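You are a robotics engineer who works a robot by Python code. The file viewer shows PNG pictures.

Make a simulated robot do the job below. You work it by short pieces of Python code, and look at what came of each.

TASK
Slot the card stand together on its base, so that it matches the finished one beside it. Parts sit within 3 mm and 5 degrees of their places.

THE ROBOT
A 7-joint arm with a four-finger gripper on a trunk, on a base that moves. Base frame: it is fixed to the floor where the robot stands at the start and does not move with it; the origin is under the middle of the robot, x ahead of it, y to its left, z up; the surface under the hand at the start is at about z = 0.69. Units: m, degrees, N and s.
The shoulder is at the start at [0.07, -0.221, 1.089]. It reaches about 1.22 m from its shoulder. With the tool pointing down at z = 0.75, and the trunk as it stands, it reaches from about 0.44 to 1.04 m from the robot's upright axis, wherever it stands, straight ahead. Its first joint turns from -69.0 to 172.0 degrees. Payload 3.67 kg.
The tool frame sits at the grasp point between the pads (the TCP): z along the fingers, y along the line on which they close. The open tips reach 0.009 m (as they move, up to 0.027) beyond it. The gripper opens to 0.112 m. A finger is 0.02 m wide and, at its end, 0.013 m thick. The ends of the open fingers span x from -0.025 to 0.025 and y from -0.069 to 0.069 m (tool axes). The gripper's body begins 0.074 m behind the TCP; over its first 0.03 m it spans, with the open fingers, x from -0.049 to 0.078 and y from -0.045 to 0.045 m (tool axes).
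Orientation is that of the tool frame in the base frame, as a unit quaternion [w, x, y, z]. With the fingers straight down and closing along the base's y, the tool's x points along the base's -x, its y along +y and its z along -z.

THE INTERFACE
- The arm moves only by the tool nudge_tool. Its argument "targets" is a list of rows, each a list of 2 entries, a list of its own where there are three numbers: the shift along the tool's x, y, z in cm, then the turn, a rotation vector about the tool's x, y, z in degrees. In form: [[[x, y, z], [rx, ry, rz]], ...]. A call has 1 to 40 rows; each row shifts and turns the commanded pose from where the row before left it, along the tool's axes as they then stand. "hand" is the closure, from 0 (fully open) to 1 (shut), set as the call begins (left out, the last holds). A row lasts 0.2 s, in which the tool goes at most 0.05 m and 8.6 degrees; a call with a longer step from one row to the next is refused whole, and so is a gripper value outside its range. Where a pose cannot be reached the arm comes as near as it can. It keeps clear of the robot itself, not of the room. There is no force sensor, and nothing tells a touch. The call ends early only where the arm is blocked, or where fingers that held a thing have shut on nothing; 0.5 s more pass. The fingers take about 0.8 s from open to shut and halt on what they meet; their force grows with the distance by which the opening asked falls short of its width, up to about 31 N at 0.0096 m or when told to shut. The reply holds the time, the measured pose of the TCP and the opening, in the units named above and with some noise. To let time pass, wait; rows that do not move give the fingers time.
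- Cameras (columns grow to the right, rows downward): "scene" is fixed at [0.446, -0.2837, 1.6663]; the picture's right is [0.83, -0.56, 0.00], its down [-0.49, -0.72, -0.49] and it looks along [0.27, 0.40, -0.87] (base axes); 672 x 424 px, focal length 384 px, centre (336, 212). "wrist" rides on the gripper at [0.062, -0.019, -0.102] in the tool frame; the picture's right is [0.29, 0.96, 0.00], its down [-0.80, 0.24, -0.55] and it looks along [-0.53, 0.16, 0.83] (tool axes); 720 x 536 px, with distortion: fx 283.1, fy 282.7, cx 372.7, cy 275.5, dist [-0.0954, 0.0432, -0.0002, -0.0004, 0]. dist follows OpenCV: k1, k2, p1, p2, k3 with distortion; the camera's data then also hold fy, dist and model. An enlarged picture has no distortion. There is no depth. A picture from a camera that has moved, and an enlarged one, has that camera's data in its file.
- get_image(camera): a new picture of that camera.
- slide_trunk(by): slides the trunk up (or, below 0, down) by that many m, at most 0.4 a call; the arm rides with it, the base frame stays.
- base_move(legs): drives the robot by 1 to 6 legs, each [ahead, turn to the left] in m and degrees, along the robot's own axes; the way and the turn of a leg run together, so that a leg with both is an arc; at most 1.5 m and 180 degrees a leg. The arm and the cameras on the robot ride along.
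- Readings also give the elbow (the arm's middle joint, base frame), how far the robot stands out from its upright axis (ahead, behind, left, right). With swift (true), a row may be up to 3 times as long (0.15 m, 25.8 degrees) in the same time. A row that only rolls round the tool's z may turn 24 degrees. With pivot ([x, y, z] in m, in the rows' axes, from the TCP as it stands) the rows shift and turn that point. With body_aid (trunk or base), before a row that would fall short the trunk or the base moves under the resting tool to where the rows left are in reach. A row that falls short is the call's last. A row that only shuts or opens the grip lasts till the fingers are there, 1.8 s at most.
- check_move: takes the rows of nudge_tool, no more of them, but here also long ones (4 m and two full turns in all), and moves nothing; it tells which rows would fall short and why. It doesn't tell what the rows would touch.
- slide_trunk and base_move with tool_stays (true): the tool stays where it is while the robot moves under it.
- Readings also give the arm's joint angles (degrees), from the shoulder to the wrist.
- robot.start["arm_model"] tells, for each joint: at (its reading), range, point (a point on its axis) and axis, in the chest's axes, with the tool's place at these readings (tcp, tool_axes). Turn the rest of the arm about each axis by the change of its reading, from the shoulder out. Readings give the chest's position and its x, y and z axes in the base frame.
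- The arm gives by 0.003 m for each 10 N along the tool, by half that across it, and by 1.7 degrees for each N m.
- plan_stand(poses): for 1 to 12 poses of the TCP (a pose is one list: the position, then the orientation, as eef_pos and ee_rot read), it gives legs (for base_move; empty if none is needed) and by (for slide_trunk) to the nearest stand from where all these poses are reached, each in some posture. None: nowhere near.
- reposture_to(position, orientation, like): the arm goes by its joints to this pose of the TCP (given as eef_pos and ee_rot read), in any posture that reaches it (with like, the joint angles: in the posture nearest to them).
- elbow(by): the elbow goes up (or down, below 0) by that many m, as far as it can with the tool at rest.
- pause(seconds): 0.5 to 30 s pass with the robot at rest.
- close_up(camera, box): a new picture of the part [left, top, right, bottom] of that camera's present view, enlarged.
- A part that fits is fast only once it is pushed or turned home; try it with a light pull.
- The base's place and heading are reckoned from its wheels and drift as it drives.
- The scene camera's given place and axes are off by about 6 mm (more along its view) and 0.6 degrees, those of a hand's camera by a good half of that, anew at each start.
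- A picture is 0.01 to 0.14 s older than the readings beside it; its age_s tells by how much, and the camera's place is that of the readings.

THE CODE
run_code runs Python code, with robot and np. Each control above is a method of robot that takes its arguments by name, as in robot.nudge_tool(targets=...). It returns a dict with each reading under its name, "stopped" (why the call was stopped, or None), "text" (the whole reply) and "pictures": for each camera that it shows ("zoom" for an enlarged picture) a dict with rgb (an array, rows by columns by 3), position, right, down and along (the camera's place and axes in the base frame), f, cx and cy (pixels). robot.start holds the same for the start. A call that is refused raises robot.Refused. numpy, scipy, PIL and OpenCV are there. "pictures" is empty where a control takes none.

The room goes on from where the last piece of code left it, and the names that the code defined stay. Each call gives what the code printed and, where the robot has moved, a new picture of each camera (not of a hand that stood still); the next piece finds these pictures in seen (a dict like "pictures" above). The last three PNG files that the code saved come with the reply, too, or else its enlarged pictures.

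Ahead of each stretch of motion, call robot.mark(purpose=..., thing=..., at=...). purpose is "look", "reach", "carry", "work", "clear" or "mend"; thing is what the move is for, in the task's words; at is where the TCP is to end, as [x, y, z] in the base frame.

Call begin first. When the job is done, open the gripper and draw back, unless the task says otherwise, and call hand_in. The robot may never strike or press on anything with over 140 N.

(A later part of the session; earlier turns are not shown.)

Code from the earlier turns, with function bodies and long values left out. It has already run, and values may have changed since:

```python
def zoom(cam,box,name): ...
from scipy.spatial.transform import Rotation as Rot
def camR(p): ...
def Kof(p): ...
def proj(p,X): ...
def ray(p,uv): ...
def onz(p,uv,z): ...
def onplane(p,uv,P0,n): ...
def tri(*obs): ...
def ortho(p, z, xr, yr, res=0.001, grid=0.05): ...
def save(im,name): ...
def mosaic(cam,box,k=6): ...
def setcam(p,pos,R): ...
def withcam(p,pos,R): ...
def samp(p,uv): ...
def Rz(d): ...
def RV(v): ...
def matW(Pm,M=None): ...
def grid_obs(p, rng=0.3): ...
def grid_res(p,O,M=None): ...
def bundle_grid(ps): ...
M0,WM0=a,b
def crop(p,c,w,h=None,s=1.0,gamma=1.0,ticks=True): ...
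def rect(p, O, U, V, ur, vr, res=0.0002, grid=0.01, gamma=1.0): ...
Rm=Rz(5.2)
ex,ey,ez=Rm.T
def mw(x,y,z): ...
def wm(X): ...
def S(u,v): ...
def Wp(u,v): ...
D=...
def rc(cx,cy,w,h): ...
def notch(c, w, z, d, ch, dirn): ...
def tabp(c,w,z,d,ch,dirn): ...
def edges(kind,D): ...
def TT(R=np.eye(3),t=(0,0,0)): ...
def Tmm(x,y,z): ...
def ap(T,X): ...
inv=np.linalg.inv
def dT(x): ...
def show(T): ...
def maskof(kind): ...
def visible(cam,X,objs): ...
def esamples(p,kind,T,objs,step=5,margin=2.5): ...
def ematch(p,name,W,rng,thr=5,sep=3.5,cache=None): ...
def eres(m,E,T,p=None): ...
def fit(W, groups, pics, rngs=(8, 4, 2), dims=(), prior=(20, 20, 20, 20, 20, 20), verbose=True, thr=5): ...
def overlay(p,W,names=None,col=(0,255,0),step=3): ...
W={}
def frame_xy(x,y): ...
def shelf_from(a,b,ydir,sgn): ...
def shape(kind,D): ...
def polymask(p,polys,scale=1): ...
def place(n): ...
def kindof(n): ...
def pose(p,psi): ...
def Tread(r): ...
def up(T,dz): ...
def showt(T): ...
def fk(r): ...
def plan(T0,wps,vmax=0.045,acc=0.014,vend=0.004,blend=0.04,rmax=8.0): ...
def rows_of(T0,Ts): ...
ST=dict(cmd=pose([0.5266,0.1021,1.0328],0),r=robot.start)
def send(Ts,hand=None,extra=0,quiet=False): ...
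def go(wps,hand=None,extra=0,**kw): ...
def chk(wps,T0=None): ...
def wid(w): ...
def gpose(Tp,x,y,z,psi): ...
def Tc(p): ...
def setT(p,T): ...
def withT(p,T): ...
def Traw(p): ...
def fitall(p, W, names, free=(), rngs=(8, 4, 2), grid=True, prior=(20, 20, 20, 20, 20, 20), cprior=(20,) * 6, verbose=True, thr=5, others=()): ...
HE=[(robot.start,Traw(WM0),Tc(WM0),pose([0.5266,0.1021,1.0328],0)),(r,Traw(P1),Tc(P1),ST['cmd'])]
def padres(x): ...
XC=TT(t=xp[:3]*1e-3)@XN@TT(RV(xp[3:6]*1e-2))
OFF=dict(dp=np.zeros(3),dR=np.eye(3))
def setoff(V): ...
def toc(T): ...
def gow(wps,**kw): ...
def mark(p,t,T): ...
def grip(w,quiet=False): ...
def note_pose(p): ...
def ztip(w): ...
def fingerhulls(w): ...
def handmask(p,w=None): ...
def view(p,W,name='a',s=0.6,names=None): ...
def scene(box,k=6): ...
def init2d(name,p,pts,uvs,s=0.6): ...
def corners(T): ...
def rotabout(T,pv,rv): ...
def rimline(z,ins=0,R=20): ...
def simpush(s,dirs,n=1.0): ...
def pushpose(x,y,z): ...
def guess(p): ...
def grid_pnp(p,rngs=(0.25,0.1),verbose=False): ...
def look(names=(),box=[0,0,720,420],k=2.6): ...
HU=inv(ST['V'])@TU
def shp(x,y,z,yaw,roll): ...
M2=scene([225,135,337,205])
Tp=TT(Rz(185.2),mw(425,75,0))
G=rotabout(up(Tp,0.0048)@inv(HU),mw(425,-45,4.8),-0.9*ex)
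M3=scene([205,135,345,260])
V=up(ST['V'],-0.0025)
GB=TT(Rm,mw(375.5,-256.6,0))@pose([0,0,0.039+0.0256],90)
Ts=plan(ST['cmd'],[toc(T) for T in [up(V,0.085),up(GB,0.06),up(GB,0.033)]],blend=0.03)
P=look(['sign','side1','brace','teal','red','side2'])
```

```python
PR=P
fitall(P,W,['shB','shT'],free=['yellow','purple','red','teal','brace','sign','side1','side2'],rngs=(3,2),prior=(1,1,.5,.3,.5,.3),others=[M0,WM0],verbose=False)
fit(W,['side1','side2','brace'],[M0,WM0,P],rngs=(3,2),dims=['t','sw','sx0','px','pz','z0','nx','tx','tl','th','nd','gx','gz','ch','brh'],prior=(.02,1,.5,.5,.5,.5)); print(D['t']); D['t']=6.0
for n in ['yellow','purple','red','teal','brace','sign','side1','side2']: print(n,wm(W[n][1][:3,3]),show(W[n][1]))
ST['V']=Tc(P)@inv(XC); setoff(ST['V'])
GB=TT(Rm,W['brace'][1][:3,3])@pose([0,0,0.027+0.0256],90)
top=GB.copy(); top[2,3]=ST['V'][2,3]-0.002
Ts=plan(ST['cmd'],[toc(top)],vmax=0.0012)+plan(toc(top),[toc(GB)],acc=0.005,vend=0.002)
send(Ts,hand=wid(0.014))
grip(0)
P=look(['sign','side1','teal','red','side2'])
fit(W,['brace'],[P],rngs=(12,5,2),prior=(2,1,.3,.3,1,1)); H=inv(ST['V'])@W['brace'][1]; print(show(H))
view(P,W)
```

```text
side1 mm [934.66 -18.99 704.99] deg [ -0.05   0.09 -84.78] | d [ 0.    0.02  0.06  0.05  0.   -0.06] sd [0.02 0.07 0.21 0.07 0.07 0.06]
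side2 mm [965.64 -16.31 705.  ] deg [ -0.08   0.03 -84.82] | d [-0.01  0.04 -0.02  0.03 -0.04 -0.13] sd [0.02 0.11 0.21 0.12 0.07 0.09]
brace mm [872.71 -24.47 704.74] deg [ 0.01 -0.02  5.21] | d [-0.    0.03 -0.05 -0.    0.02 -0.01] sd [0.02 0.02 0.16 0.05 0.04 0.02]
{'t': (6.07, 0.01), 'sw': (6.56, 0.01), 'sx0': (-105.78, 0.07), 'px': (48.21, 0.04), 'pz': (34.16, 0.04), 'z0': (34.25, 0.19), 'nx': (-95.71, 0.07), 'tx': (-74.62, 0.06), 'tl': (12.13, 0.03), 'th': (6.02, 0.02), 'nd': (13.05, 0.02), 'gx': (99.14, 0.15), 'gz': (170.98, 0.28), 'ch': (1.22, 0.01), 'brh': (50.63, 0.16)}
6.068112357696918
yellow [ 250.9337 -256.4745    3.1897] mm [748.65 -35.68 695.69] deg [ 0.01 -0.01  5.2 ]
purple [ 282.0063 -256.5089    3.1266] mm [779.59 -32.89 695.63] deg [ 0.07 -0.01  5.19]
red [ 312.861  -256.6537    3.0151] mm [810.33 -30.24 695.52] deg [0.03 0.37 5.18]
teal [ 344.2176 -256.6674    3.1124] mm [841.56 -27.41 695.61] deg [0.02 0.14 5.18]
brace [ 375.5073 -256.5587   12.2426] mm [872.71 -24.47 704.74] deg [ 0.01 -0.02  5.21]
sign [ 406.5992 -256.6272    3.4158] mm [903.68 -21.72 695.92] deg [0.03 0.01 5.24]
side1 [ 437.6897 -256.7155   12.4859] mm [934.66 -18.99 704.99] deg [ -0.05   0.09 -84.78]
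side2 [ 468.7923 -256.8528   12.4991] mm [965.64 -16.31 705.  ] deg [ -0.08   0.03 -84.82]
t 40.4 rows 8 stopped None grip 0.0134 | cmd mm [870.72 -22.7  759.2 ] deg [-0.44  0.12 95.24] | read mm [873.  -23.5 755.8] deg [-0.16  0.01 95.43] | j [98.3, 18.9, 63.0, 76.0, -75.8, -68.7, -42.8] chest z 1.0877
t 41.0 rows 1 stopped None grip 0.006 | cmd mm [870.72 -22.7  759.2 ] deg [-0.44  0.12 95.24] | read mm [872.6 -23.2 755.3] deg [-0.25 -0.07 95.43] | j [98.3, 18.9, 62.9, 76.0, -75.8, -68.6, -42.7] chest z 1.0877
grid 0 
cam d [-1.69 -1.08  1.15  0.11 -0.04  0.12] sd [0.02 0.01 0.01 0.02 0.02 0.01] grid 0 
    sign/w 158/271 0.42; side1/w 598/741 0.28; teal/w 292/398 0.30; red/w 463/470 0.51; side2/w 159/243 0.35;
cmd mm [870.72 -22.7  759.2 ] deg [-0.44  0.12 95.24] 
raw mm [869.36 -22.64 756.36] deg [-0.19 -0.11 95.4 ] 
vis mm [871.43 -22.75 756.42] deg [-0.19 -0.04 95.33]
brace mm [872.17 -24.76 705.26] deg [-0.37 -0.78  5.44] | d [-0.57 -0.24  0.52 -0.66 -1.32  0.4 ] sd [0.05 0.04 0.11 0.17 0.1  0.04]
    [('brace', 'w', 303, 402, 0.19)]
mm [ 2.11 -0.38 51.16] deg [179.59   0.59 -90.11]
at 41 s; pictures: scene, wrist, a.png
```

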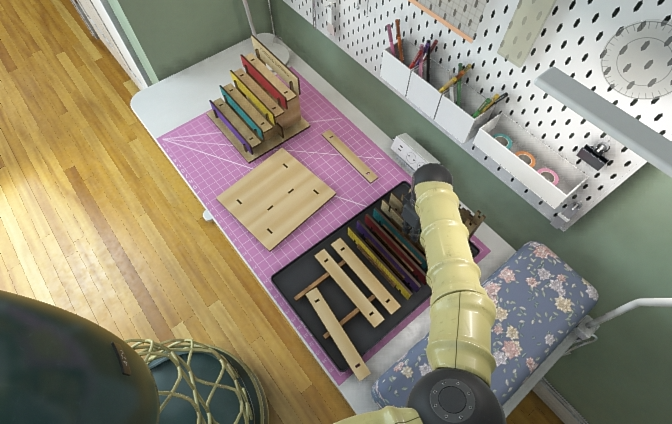

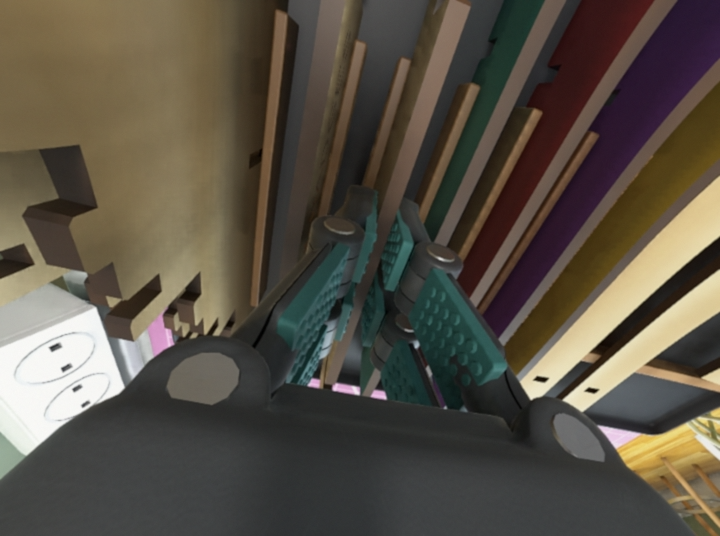

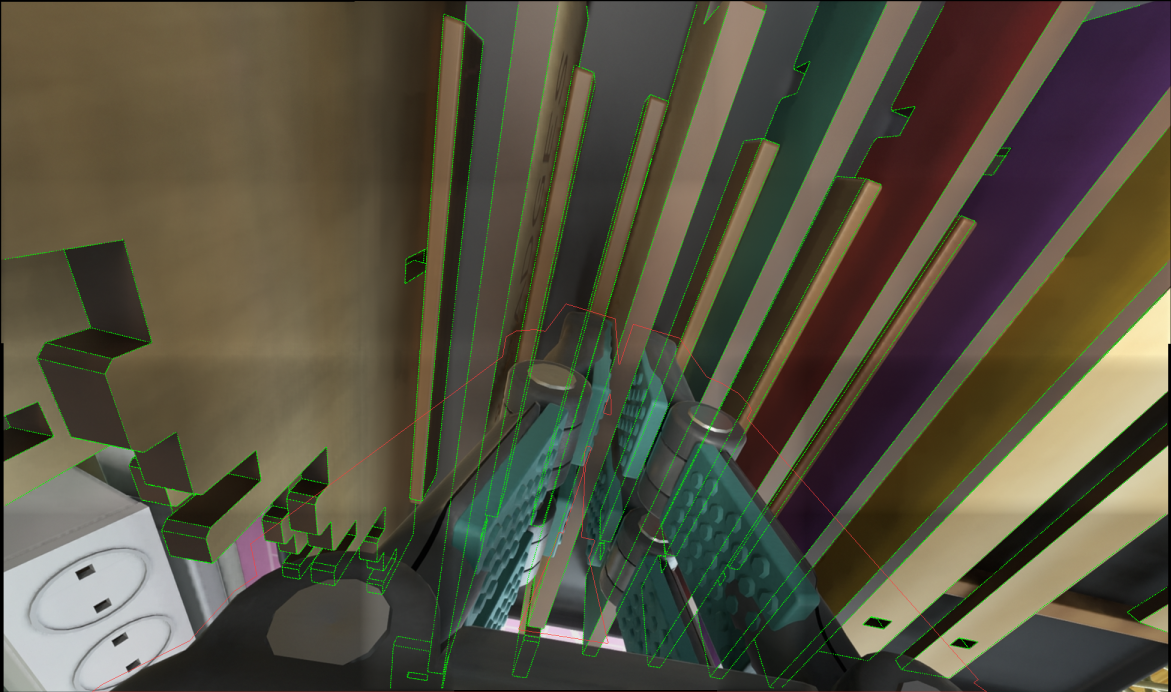

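```python
setoff(ST['V']); V=ST['V']
Lf=toc(up(V,0.10))
OFF['dp']=np.array([0.0005,-0.001,0.0015]); OFF['dR']=RV(np.radians([0,-0.55,0.05]))
G=W['base'][1]@place('brace')@inv(H)
mark('carry','brace',G)
go([Lf,toc(up(G,0.085)),toc(up(G,0.016))],blend=[0.03,0.05])
def measure(part,pl,fixed,rngs=(10,5,2),hp=(1,1,.5,.3,1,.5),bp=(3,3,.03,.03,.03,1),k=2.6,others=()):
    global P,H
    P=handmask(guess(mosaic('wrist',[0,0,720,420],k))); P=grid_pnp(P); n=len(P['gobs'])
    W[part]=(W[part][0],Tc(P)@inv(XC)@H)
    if n<50: fitall(P,W,fixed,rngs=(16,8,4),grid=n>3,cprior=(1.5,1.5,1.5,.05,.05,.05),verbose=False)
    W[part]=(W[part][0],Tc(P)@inv(XC)@H)
    fitall(P,W,[],free=[fixed,part],rngs=rngs,prior=[bp,hp],cprior=(1,1,1,.2,.2,.2),grid=n>3,others=others)
    note_pose(P); H=inv(ST['V'])@W[part][1]
    E=inv(W['base'][1]@place(pl))@W[part][1]
    print('H',show(H),'\nERR',show(E)); setoff(ST['V']); return E
E=measure('brace','brace',['base'])
view(P,W); view(crop(P,ap(W['brace'][1],[0,-0.045,0.005]),300,400,3,0.7)|dict(mask=None),W,'b',1)
```

```text
t 44.8 rows 17 stopped None grip 0.006 | cmd mm [635.44 284.08 770.23] deg [ 0.45 -0.98 11.82] | read mm [636.1 283.6 768.4] deg [ 0.75 -0.54 12.06] | j [108.7, -7.0, 58.0, 89.5, -68.0, -57.1, 72.7] chest z 1.0876
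cam d [ 0.  0. -0.  0. -0. -0.] sd [0.02 0.02 0.01 0.01 0.01 0.  ] grid 213 0.013
  base mm [629.05 304.55 701.51] deg [  0.03  -0.04 -78.1 ] | d [-0.1  -0.03 -0.03 -0.01 -0.01  0.03] sd [0.03 0.04 0.02 0.02 0.03 0.03]
  brace mm [632.11 285.85 718.38] deg [  0.27   0.03 -77.87] | d [ 0.09  0.06 -0.25  0.29  0.   -0.02] sd [0.03 0.04 0.11 0.16 0.05 0.03]
    base/w 488/516 0.08; brace/w 415/444 0.07;
cmd mm [635.44 284.08 770.23] deg [ 0.45 -0.98 11.82] 
raw mm [635.27 285.02 769.19] deg [ 0.69 -0.6  12.01] 
vis mm [633.68 286.1  769.8 ] deg [ 0.62 -0.51 12.02]
H mm [ 2.05 -0.48 51.41] deg [179.76   0.59 -90.1 ] 
ERR mm [-1.11 -0.85 16.85] deg [0.24 0.07 0.22]
at 45 s; pictures: scene, wrist, a.png, b.png
```

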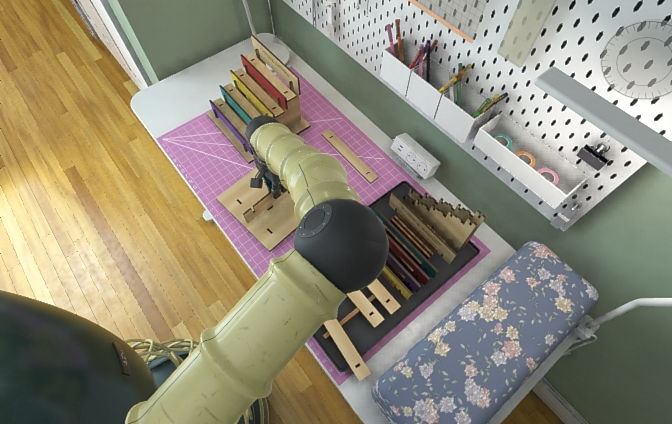

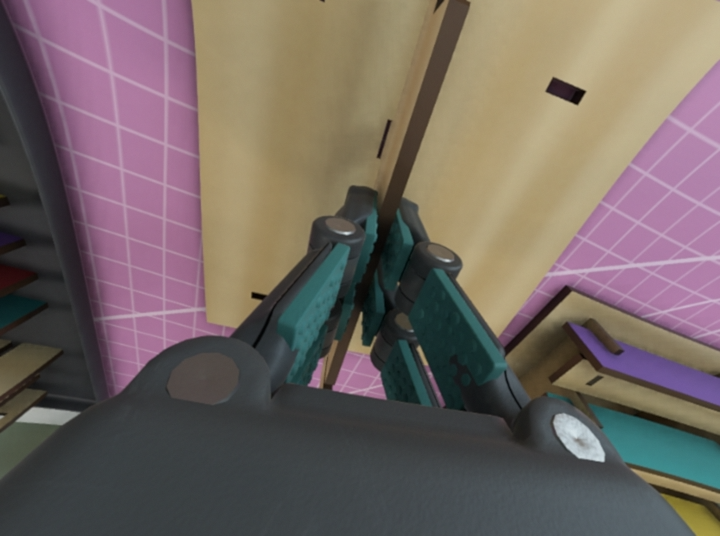

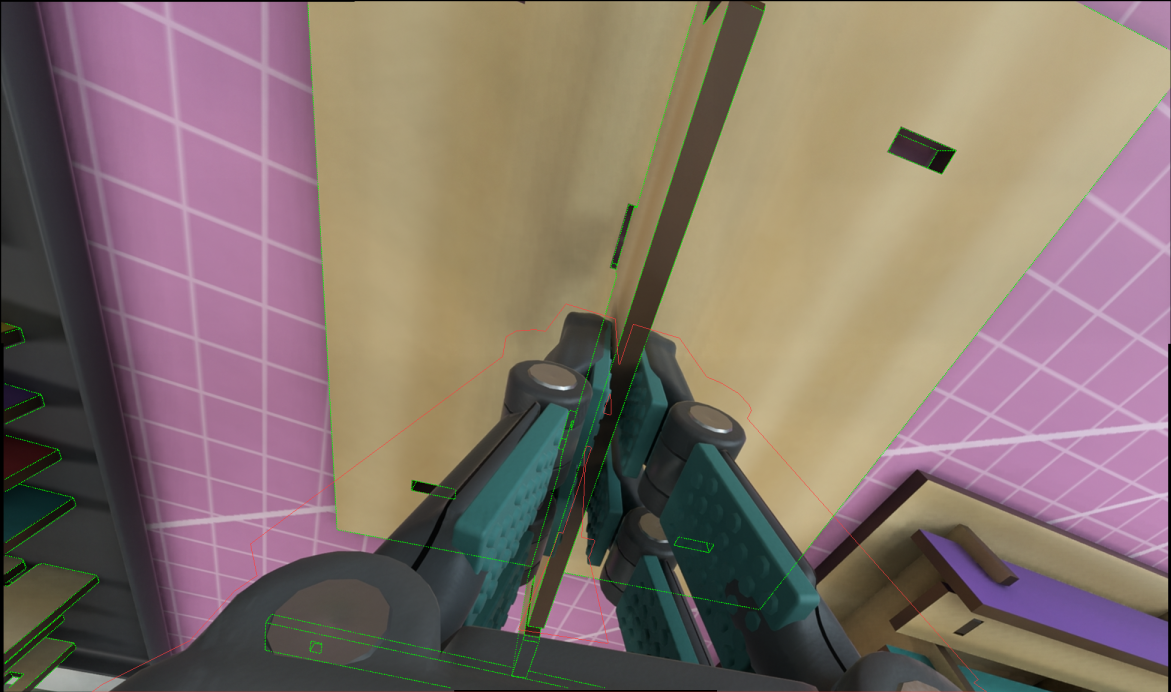

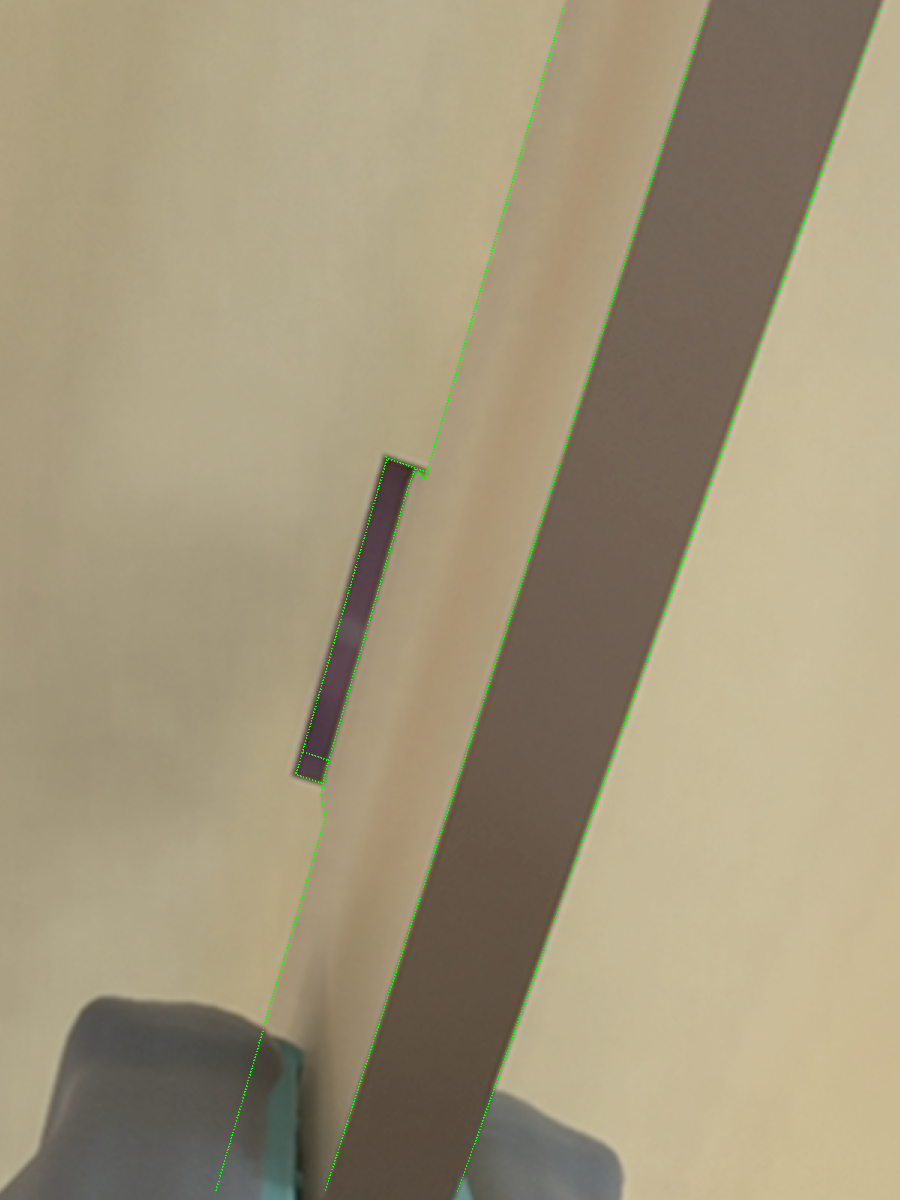

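```python
def target(pl,z,dx=0,dy=0): return W['base'][1]@place(pl)@Tmm(dx,dy,z)@inv(H)
def fine(T,vmax=0.003,**kw): return gow([T],vmax=vmax,acc=0.0015,vend=0.001,**kw)
fine(target('brace',11))
MS=scene([205,165,317,235])
E=measure('brace','brace',['base'],rngs=(4,2))
W_=dict(W); polymask(MS,[[(250,0),(672,0),(672,430),(560,430),(470,220),(380,220),(250,150)]]); fit(W_,['brace'],[MS],rngs=(3,2),prior=(1,1,.01,.01,.01,.01))
view(MS,W,'a',1.5)
```

```text
t 46.0 rows 4 stopped None grip 0.006 | cmd mm [636.71 283.26 764.37] deg [ 0.38 -0.74 11.6 ] | read mm [637.7 283.6 764.3] deg [ 0.52 -0.51 11.59] | j [108.4, -7.1, 57.6, 89.2, -68.0, -56.8, 72.9] chest z 1.0876
cam d [ 0. -0. -0. -0. -0.  0.] sd [0.02 0.02 0.01 0.01 0.01 0.  ] grid 194 0.012
  base mm [629.02 304.55 701.5 ] deg [  0.02  -0.04 -78.1 ] | d [-0.   -0.03 -0.01 -0.01 -0.01 -0.01] sd [0.03 0.04 0.02 0.02 0.03 0.03]
  brace mm [634.31 284.77 713.4 ] deg [  0.32   0.04 -78.38] | d [-0.01 -0.01 -0.04  0.11  0.03 -0.04] sd [0.03 0.07 0.11 0.18 0.05 0.04]
    base/w 441/485 0.07; brace/w 386/440 0.04;
cmd mm [636.71 283.26 764.37] deg [ 0.38 -0.74 11.6 ] 
raw mm [638.42 284.52 764.34] deg [ 0.62 -0.57 11.55] 
vis mm [635.91 285.01 764.86] deg [ 0.61 -0.49 11.54]
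H mm [ 2.06 -0.47 51.45] deg [179.82   0.57 -90.08] 
ERR mm [ 0.4   1.1  11.88] deg [ 0.29  0.08 -0.28]
brace mm [634.25 284.61 713.4 ] deg [  0.32   0.04 -78.38] | d [ 0.14 -0.09 -0.    0.    0.    0.  ] sd [0.06 0.08 0.01 0.01 0.01 0.01]
    [('brace', 's', 161, 201, 0.13)]
at 46 s; pictures: scene, wrist, a.png
```

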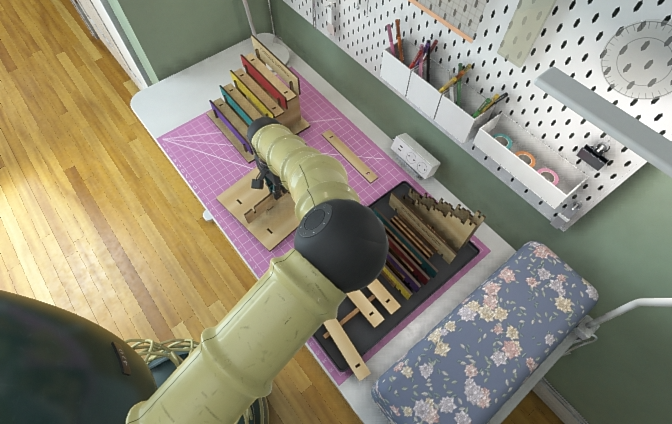

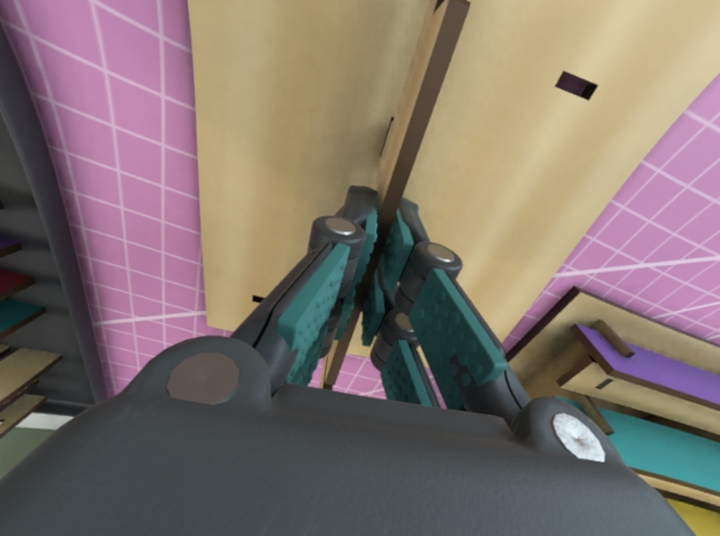

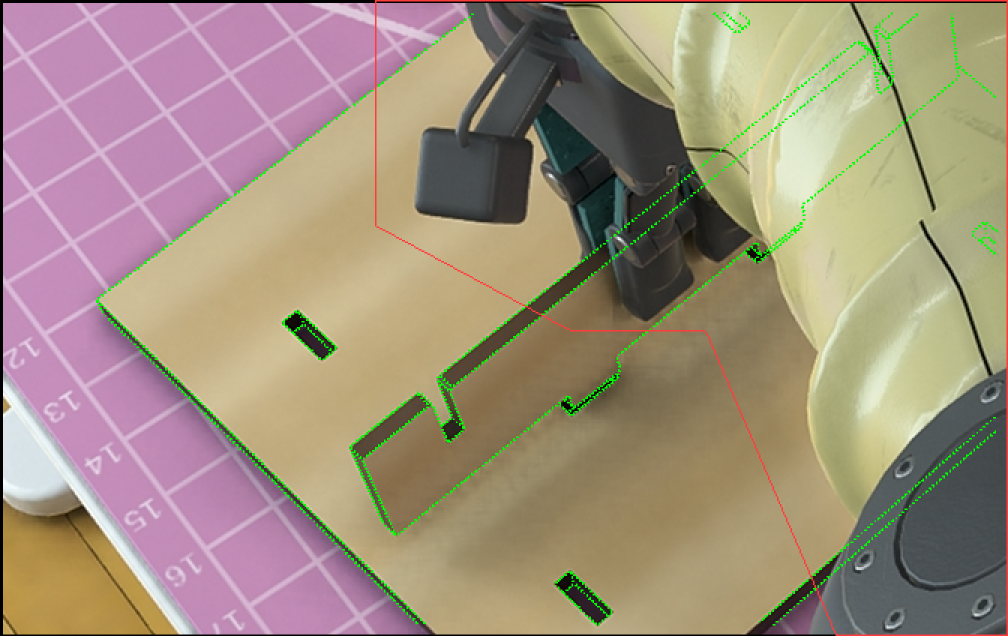

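```python
def nudge(E,z,gain=1.0,tilt=0.0,gy=1.0,ref=(0,0,0),dx=0,dy=0,vmax=0.003):
    # shift and yaw the held part towards its place, leaving it z mm above
    Rb=W['base'][1][:3,:3]; ref=np.array(ref)*1e-3
    e=ap(E,ref)-ref-np.array([dx,dy,z])*1e-3; e[:2]*=gain
    rv=-Rot.from_matrix(E[:3,:3]).as_rotvec()*[tilt,tilt,gy]
    pv=ap(ST['cmd']@H,ref)
    T=TT(t=-Rb@e)@rotabout(ST['cmd'],pv,np.degrees(Rb@rv))
    return go([T],vmax=vmax,acc=0.0015,vend=0.001)
def blank(): save(np.zeros((4,4,3),np.uint8),'a')
nudge(E,10.3,gy=0.7,ref=(0,0,-9))
E=measure('brace','brace',['base'],rngs=(4,2)); blank()
```

```text
t 46.8 rows 2 stopped None grip 0.006 | cmd mm [635.51 283.41 762.79] deg [ 0.38 -0.74 11.79] | read mm [637.3 283.1 760.7] deg [ 0.64 -0.53 11.59] | j [108.4, -7.1, 57.5, 89.3, -68.1, -56.6, 73.1] chest z 1.0876
cam d [-0.   -0.01  0.   -0.    0.    0.  ] sd [0.02 0.02 0.01 0.01 0.01 0.  ] grid 191 0.012
  base mm [629.02 304.57 701.5 ] deg [  0.01  -0.05 -78.1 ] | d [-0.02 -0.01  0.   -0.01 -0.02 -0.01] sd [0.03 0.04 0.02 0.02 0.03 0.03]
  brace mm [633.28 284.5  711.25] deg [  0.32   0.07 -78.37] | d [-0.02  0.02 -0.01  0.01  0.07 -0.  ] sd [0.03 0.06 0.11 0.17 0.05 0.04]
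    base/w 457/484 0.07; brace/w 397/442 0.05;
cmd mm [635.51 283.41 762.79] deg [ 0.38 -0.74 11.79] 
raw mm [636.98 283.6  762.58] deg [ 0.57 -0.54 11.53] 
vis mm [634.86 284.72 762.72] deg [ 0.61 -0.5  11.55]
H mm [ 2.05 -0.44 51.45] deg [179.82   0.54 -90.08] 
ERR mm [0.47 0.04 9.73] deg [ 0.31  0.12 -0.26]
at 47 s; pictures: scene, wrist
```

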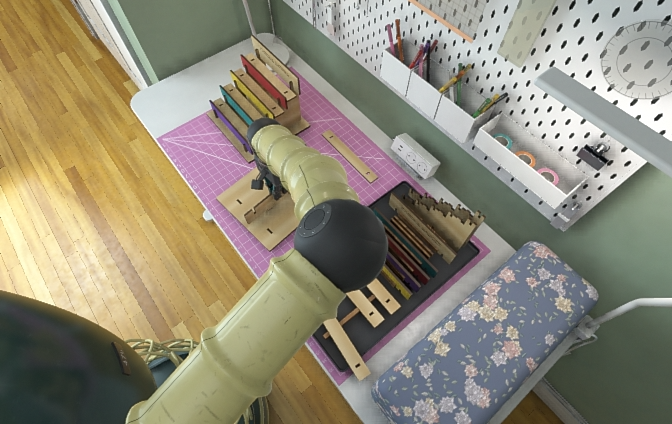

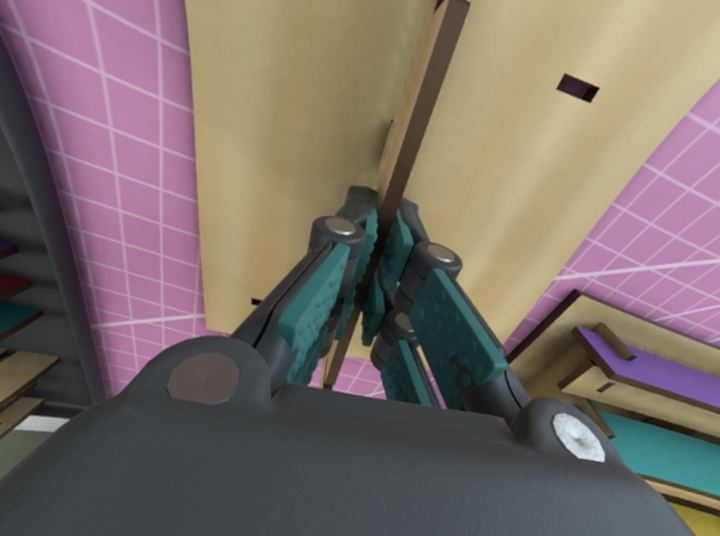

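```python
nudge(E,9.5,gy=1.0,ref=(0,0,-9))
E=measure('brace','brace',['base'],rngs=(4,2)); blank()
```

```text
t 47.3 rows 2 stopped None grip 0.006 | cmd mm [635.33 283.84 762.56] deg [ 0.38 -0.74 12.06] | read mm [637.5 284.8 761.5] deg [ 0.51 -0.63 12.06] | j [108.3, -7.2, 57.5, 89.1, -68.1, -56.7, 72.6] chest z 1.0876
cam d [ 0. -0. -0. -0. -0. -0.] sd [0.02 0.02 0.01 0.01 0.01 0.  ] grid 187 0.014
  base mm [629.03 304.56 701.5 ] deg [  0.01  -0.05 -78.1 ] | d [ 0.01  0.02 -0.01 -0.01  0.    0.01] sd [0.03 0.04 0.02 0.02 0.03 0.03]
  brace mm [633.29 285.93 710.82] deg [  0.33   0.05 -77.9 ] | d [ 0.02 -0.02 -0.01  0.05 -0.03 -0.02] sd [0.03 0.07 0.1  0.18 0.06 0.04]
    base/w 469/492 0.06; brace/w 359/439 0.04;
cmd mm [635.33 283.84 762.56] deg [ 0.38 -0.74 12.06] 
raw mm [636.84 285.71 761.98] deg [ 0.54 -0.55 12.18] 
vis mm [634.9  286.18 762.29] deg [ 0.6  -0.48 12.03]
H mm [ 2.06 -0.46 51.46] deg [179.85   0.55 -90.07] 
ERR mm [-0.93  0.32  9.3 ] deg [0.32 0.1  0.2 ]
at 47 s; pictures: scene, wrist
```

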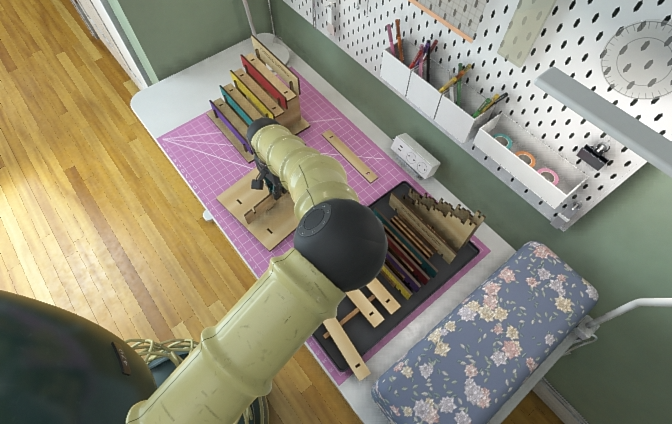

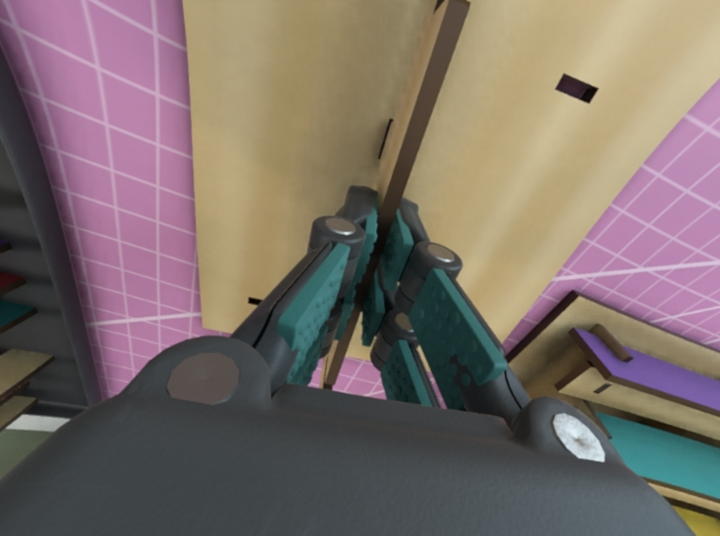

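```python
def rel(steps,ref=(0,0,0),quiet=False):
    # steps: cumulative (dx,dy,dz mm, rx,ry,rz deg) in the base plate's axes, about ref on the held part
    Rb=W['base'][1][:3,:3]; T0=ST['cmd'].copy(); pv=ap(T0@H,np.array(ref)*1e-3); Ts=[]
    for s in steps:
        s=np.r_[s,np.zeros(6-len(s))]; Ts.append(TT(t=Rb@s[:3]*1e-3)@rotabout(T0,pv,Rb@s[3:]))
    return send(Ts,quiet=quiet)
rel([(0.1,-0.1,-0.4,0,0,-0.05),(0.2,-0.2,-0.8,0,0,-0.1),(0.35,-0.2,-0.9,0,0,-0.15),(0.5,-0.2,-1.0,0,0,-0.15),(0.65,-0.2,-1.1,0,0,-0.15),(0.8,-0.2,-1.3,0,0,-0.15)])
E=measure('brace','brace',['base'],rngs=(4,2)); blank()
```

```text
t 48.6 rows 6 stopped None grip 0.006 | cmd mm [635.3  283.01 761.26] deg [ 0.38 -0.74 11.91] | read mm [636.7 283.5 759.8] deg [ 0.64 -0.53 12.06] | j [108.3, -7.3, 57.4, 89.2, -68.1, -56.5, 72.6] chest z 1.0876
cam d [ 0. -0. -0. -0. -0. -0.] sd [0.02 0.02 0.01 0.01 0.01 0.  ] grid 190 0.013
  base mm [629.05 304.56 701.5 ] deg [  0.    -0.05 -78.1 ] | d [ 0.    0.02 -0.   -0.01  0.    0.  ] sd [0.03 0.04 0.02 0.02 0.03 0.03]
  brace mm [632.69 285.57 710.15] deg [  0.34   0.08 -77.88] | d [-0.01 -0.   -0.    0.    0.04 -0.  ] sd [0.03 0.07 0.1  0.18 0.06 0.04]
    base/w 465/493 0.06; brace/w 352/439 0.04;
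cmd mm [635.3  283.01 761.26] deg [ 0.38 -0.74 11.91] 
raw mm [636.2  284.84 761.44] deg [ 0.6  -0.49 12.04] 
vis mm [634.3  285.81 761.63] deg [ 0.61 -0.49 12.05]
H mm [ 2.06 -0.45 51.46] deg [179.85   0.53 -90.07] 
ERR mm [-0.71 -0.35  8.64] deg [0.34 0.13 0.22]
at 49 s; pictures: scene, wrist
```

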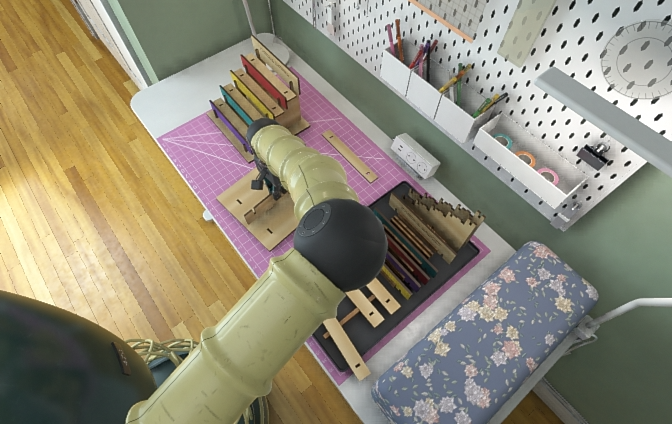

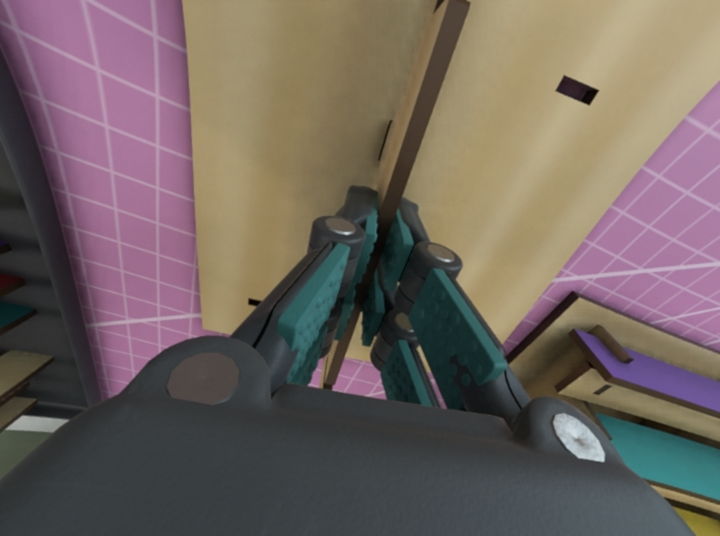

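```python
rel([(0.15,0.1,-0.3,0,0,-0.1),(0.3,0.2,-0.6,0,0,-0.2),(0.45,0.2,-0.8,0,0,-0.2)])
E=measure('brace','brace',['base'],rngs=(4,2)); blank()
```

```text
t 49.4 rows 3 stopped None grip 0.006 | cmd mm [635.59 282.6  760.46] deg [ 0.38 -0.74 11.71] | read mm [636.3 283.  759.7] deg [ 0.66 -0.3  11.59] | j [107.7, -6.9, 58.0, 89.3, -68.9, -57.1, 73.4] chest z 1.0882
cam d [ 0. -0. -0.  0. -0.  0.] sd [0.02 0.02 0.01 0.01 0.01 0.  ] grid 184 0.012
  base mm [629.   304.57 701.49] deg [  0.    -0.05 -78.11] | d [-0.02 -0.05 -0.   -0.   -0.01 -0.01] sd [0.03 0.04 0.02 0.02 0.03 0.03]
  brace mm [632.61 284.57 709.29] deg [  0.24   0.1  -78.36] | d [-0.02  0.02  0.   -0.03  0.04  0.01] sd [0.04 0.05 0.11 0.16 0.07 0.03]
    base/w 451/482 0.06; brace/w 352/439 0.04;
cmd mm [635.59 282.6  760.46] deg [ 0.38 -0.74 11.71] 
raw mm [636.26 283.71 760.85] deg [ 0.59 -0.5  11.63] 
vis mm [634.27 284.8  760.77] deg [ 0.6  -0.4  11.56]
H mm [ 2.04 -0.43 51.46] deg [179.83   0.5  -90.07] 
ERR mm [ 0.26 -0.59  7.78] deg [ 0.23  0.15 -0.26]
at 49 s; pictures: scene, wrist
```

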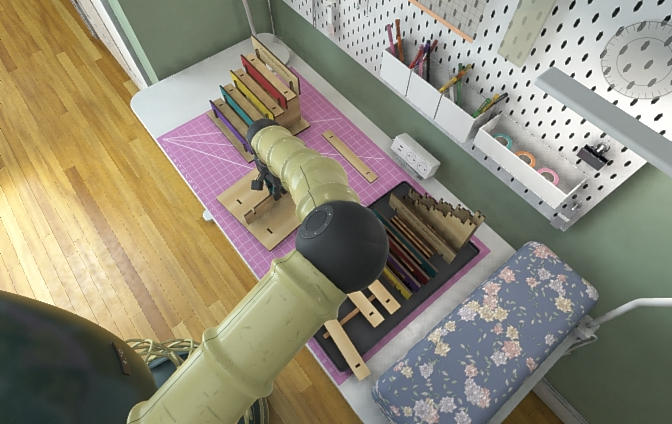

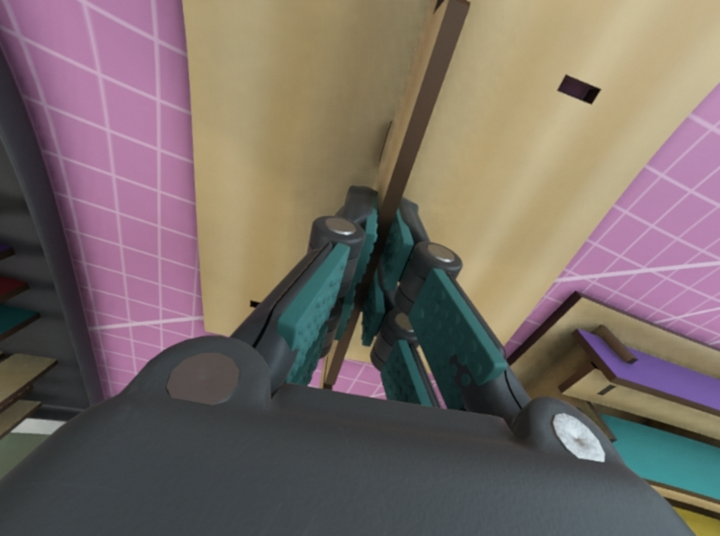

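```python
mark('work','brace, pressed into the base',target('brace',0))
rel([(0,0.1,-0.8,0,0,0.05),(-0.05,0.2,-2,0,0,0.1),(-0.1,0.3,-3.5,0,0,0.1)])
E=measure('brace','brace',['base'],rngs=(6,2)); blank()
```

```text
t 50.3 rows 3 stopped None grip 0.006 | cmd mm [635.86 282.76 756.96] deg [ 0.38 -0.74 11.81] | read mm [637.8 283.3 756.7] deg [ 0.66 -0.3  11.59] | j [107.5, -7.0, 57.7, 89.0, -69.0, -56.9, 73.3] chest z 1.0881
cam d [-0. -0.  0. -0. -0.  0.] sd [0.02 0.02 0.01 0.01 0.01 0.  ] grid 179 0.014
  base mm [628.9 304.6 701.5] deg [  0.    -0.06 -78.11] | d [-0.05 -0.1   0.   -0.   -0.01 -0.01] sd [0.03 0.04 0.02 0.02 0.03 0.03]
  brace mm [633.44 284.89 705.76] deg [  0.27   0.12 -78.37] | d [ 0.01 -0.02  0.01  0.03 -0.   -0.  ] sd [0.03 0.07 0.1  0.18 0.07 0.04]
    base/w 454/480 0.06; brace/w 353/420 0.04;
cmd mm [635.86 282.76 756.96] deg [ 0.38 -0.74 11.81] 
raw mm [636.5  284.19 756.32] deg [ 0.56 -0.57 11.62] 
vis mm [635.11 285.11 757.23] deg [ 0.62 -0.42 11.56]
H mm [ 2.06 -0.44 51.46] deg [179.85   0.51 -90.07] 
ERR mm [0.17 0.39 4.24] deg [ 0.27  0.18 -0.26]
at 50 s; pictures: scene, wrist
```

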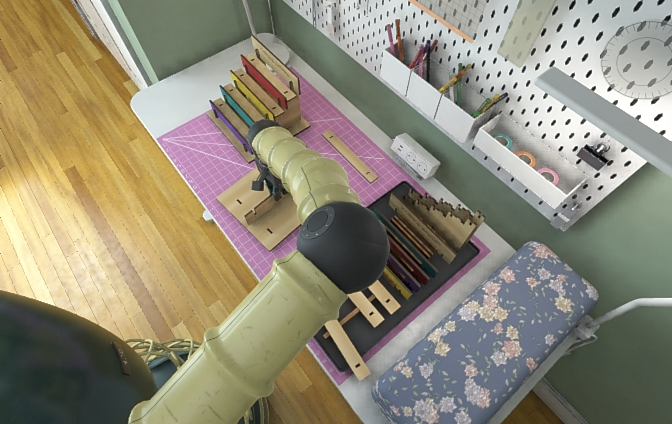

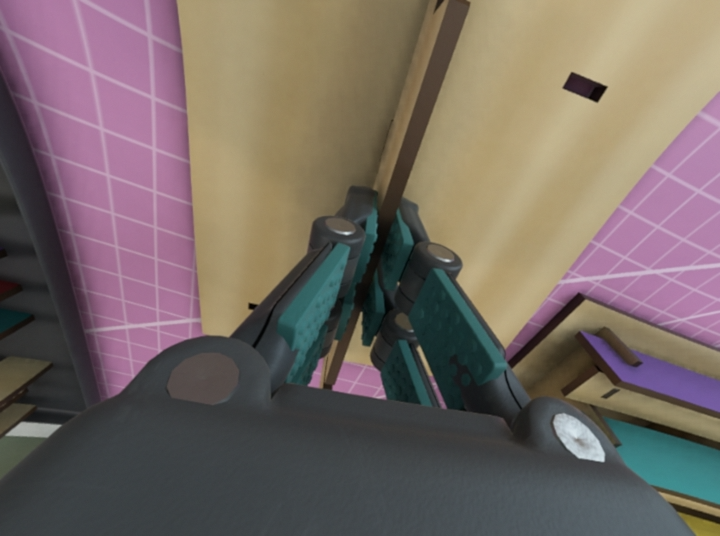

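```python
rel([(0,-0.1,-2),(0,-0.2,-4.5),(0,-0.2,-6.8),(0,-0.2,-8.3)])
E=measure('brace','brace',['base'],rngs=(8,4,2)); blank()
```

```text
t 51.3 rows 4 stopped None grip 0.006 | cmd mm [635.67 282.71 748.66] deg [ 0.38 -0.74 11.81] | read mm [637.8 283.4 752.9] deg [ 0.46 -0.05 11.59] | j [107.0, -7.3, 57.5, 88.4, -68.7, -57.0, 72.8] chest z 1.0883
cam d [ 0.  0.  0.  0. -0.  0.] sd [0.02 0.02 0.01 0.01 0.01 0.  ] grid 170 0.013
  base mm [629.05 304.99 701.5 ] deg [  0.    -0.06 -78.14] | d [-0.36  0.23  0.   -0.    0.   -0.06] sd [0.03 0.04 0.02 0.02 0.03 0.03]
  brace mm [633.53 285.5  701.42] deg [ -0.12  -0.06 -78.29] | d [ 0.03 -0.06 -0.01 -0.06 -0.07  0.05] sd [0.03 0.08 0.11 0.18 0.05 0.04]
    base/w 460/481 0.05; brace/w 382/406 0.04;
cmd mm [635.67 282.71 748.66] deg [ 0.38 -0.74 11.81] 
raw mm [637.31 284.64 752.82] deg [ 0.43 -0.16 11.65] 
vis mm [635.55 285.94 752.89] deg [ 0.49 -0.06 11.61]
H mm [ 2.12 -0.46 51.47] deg [179.81   0.55 -90.1 ] 
ERR mm [-0.05  0.38 -0.1 ] deg [-0.12 -0.   -0.14]
at 51 s; pictures: scene, wrist
```

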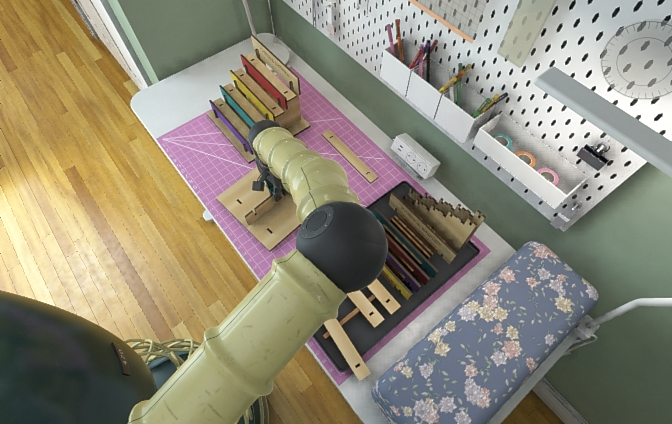

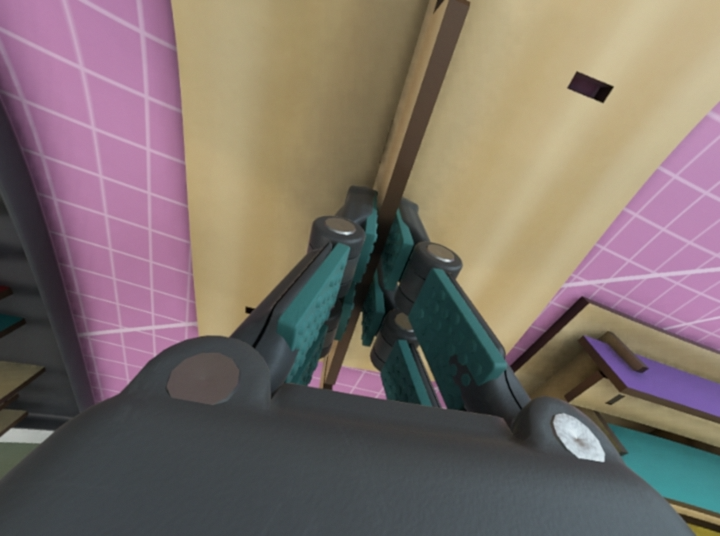

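```python
rel([(0,0,2.5),(0,0,5),(0,0,6.8)])
E=measure('brace','brace',['base'],rngs=(12,6,2),bp=(3,3,3,1,1,1)); blank()
```

```text
t 52.3 rows 3 stopped None grip 0.006 | cmd mm [635.67 282.72 755.46] deg [ 0.38 -0.74 11.81] | read mm [638.3 284.  754.9] deg [ 0.64 -0.53 11.59] | j [107.5, -7.3, 57.4, 88.9, -68.8, -56.6, 73.2] chest z 1.0881
cam d [ 0. -0. -0. -0. -0. -0.] sd [0.02 0.02 0.01 0.01 0.01 0.  ] grid 173 0.012
  base mm [629.26 305.03 701.44] deg [  0.     0.03 -78.17] | d [ 0.01  0.21 -0.06  0.    0.15 -0.05] sd [0.08 0.05 0.04 0.04 0.1  0.03]
  brace mm [633.66 285.61 704.09] deg [  0.19   0.05 -78.32] | d [-0.   -0.04  0.   -0.11 -0.02 -0.01] sd [0.03 0.08 0.11 0.18 0.05 0.04]
    base/w 437/482 0.06; brace/w 394/435 0.05;
cmd mm [635.67 282.72 755.46] deg [ 0.38 -0.74 11.81] 
raw mm [636.48 285.62 754.1 ] deg [ 0.62 -0.45 11.59] 
vis mm [635.4  285.88 755.57] deg [ 0.61 -0.45 11.59]
H mm [ 2.16 -0.46 51.46] deg [179.75   0.56 -90.1 ] 
ERR mm [-0.14  0.34  2.65] deg [ 0.19  0.02 -0.15]
at 52 s; pictures: scene, wrist
```

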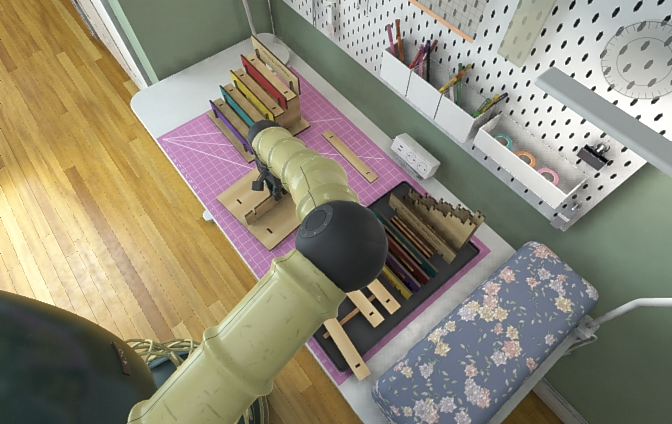

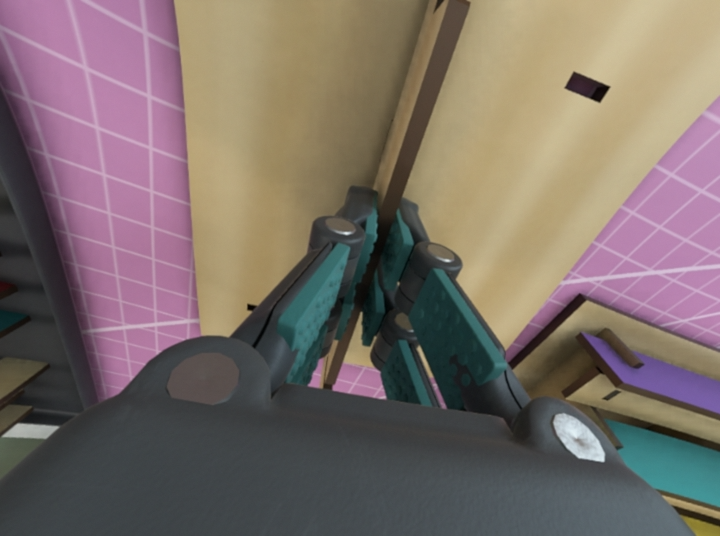

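```python
def fingerhulls(w):
    zt=ztip(w); Hs=[]
    for s in(-1,1):
        for xs in((4,26),(-26,-4)):
            Hs.append([(x,s*y,z) for x in xs for y,z in((w/2-0.3,zt+0.7),(w/2+14,zt+0.7),(w/2-0.3,zt-31),(w/2+17,zt-31))])
            Hs.append([(x*1.04,s*(w/2+13+9.5*np.cos(a)),zt-38+9.5*np.sin(a)) for x in xs for a in np.arange(0,6.28,0.5)])
            f=0.72; Hs.append([(x,s*y,z) for x in xs for y,z in((w/2+2.5,zt-41),(w/2+22,zt-41),((w/2+2.5)*(1-f)+18*f,(zt-41)*(1-f)-72*f),(25,-72),(38,-72))])
    return [np.array(h)*1e-3 for h in Hs]
rel([(0,0,-2.5),(0,0,-5.5),(0,0,-8.2),(0,0,-6),(0,0,-3.6)])
W['brace']=('brace',W['base'][1]@place('brace'))
def release(thing,w=0.0135):
    robot.mark(purpose='clear',thing=thing,at=[round(float(v),4) for v in up(ST['cmd'],0.05)[:3,3]]); grip(w)
release('brace')
def offat(T):
    # expected command offset from the nearest earlier stops
    hs=[(c,cam@inv(XC)) for _,_,cam,c in HE[5:] if abs((c[2,3]-(cam@inv(XC))[2,3])-0.001)<0.0032]
    d=np.array([np.linalg.norm(v[:3,3]-T[:3,3])+0.1*Rot.from_matrix(v[:3,:3].T@T[:3,:3]).magnitude() for c,v in hs]); w=1/(d+0.03)**4; w/=w.sum()
    OFF['dp']=sum(wi*(c[:3,3]-v[:3,3]) for wi,(c,v) in zip(w,hs)); OFF['dR']=RV(sum(wi*Rot.from_matrix(c[:3,:3]@v[:3,:3].T).as_rotvec() for wi,(c,v) in zip(w,hs)))
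def sidegrasp(n): return TT(Rm@Rz(-90),W[n][1][:3,3])@pose([0.008,0,0.080+0.0256],180)
G=sidegrasp('side1'); print(showt(G)); offat(G); mark('reach','first side',G)
go([up(ST['cmd'],0.13),toc(up(G,0.125)),toc(up(G,0.036))],blend=[0.08,0.025])
P=look(['sign','side1','teal','red','side2','purple'])
MS=scene([205,135,345,260]); fit(W,['base','brace'],[MS],rngs=(4,2),prior=(2,2,.03,.03,2,1)); print(show(inv(W['base'][1]@place('brace'))@W['brace'][1]))
view(P,W)
```

```text
t 53.5 rows 5 stopped None grip 0.006 | cmd mm [635.67 282.72 751.86] deg [ 0.38 -0.74 11.81] | read mm [638.2 283.8 752.9] deg [ 0.77 -0.31 11.7 ] | j [107.4, -7.3, 57.2, 88.8, -68.6, -56.3, 73.0] chest z 1.088
t 54.2 rows 1 stopped None grip 0.0141 | cmd mm [635.67 282.72 751.86] deg [ 0.38 -0.74 11.81] | read mm [637.1 283.7 751.6] deg [ 0.65 -0.41 11.59] | j [107.4, -7.3, 57.0, 88.8, -68.6, -56.2, 73.0] chest z 1.0881
mm [935.38 -26.96 810.59] deg [ 0.   0.  95.2]
t 58.2 rows 18 stopped None grip 0.0141 | cmd mm [933.77 -25.77 848.78] deg [-0.38  0.14 95.2 ] | read mm [936.6 -23.7 845.3] deg [ 0.08  0.08 95.27] | j [99.8, 15.5, 68.0, 63.6, -72.6, -77.4, -51.0] chest z 1.0881
grid 101 0.019
cmd mm [933.77 -25.77 848.78] deg [-0.38  0.14 95.2 ] 
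raw mm [935.9  -23.03 845.32] deg [ 0.03 -0.01 95.11] 
vis mm [935.34 -24.41 846.62] deg [ 0.02  0.06 95.21]
base mm [629.47 304.96 701.44] deg [  0.01  -0.01 -78.21] | d [ 0.12  0.2   0.    0.01 -0.07 -0.08] sd [0.04 0.04 0.03 0.03 0.05 0.04]
    [('base', 's', 510, 739, 0.08)]
brace mm [633.61 284.89 701.43] deg [  0.     0.19 -78.2 ] | d [ 0.56  0.14 -0.   -0.    0.29 -0.06] sd [0.19 0.07 0.03 0.03 0.38 0.05]
    [('brace', 's', 319, 384, 0.1)]
mm [ 0.44 -0.04 -0.02] deg [-0.    0.2   0.01]
at 58 s; pictures: scene, wrist, a.png
```

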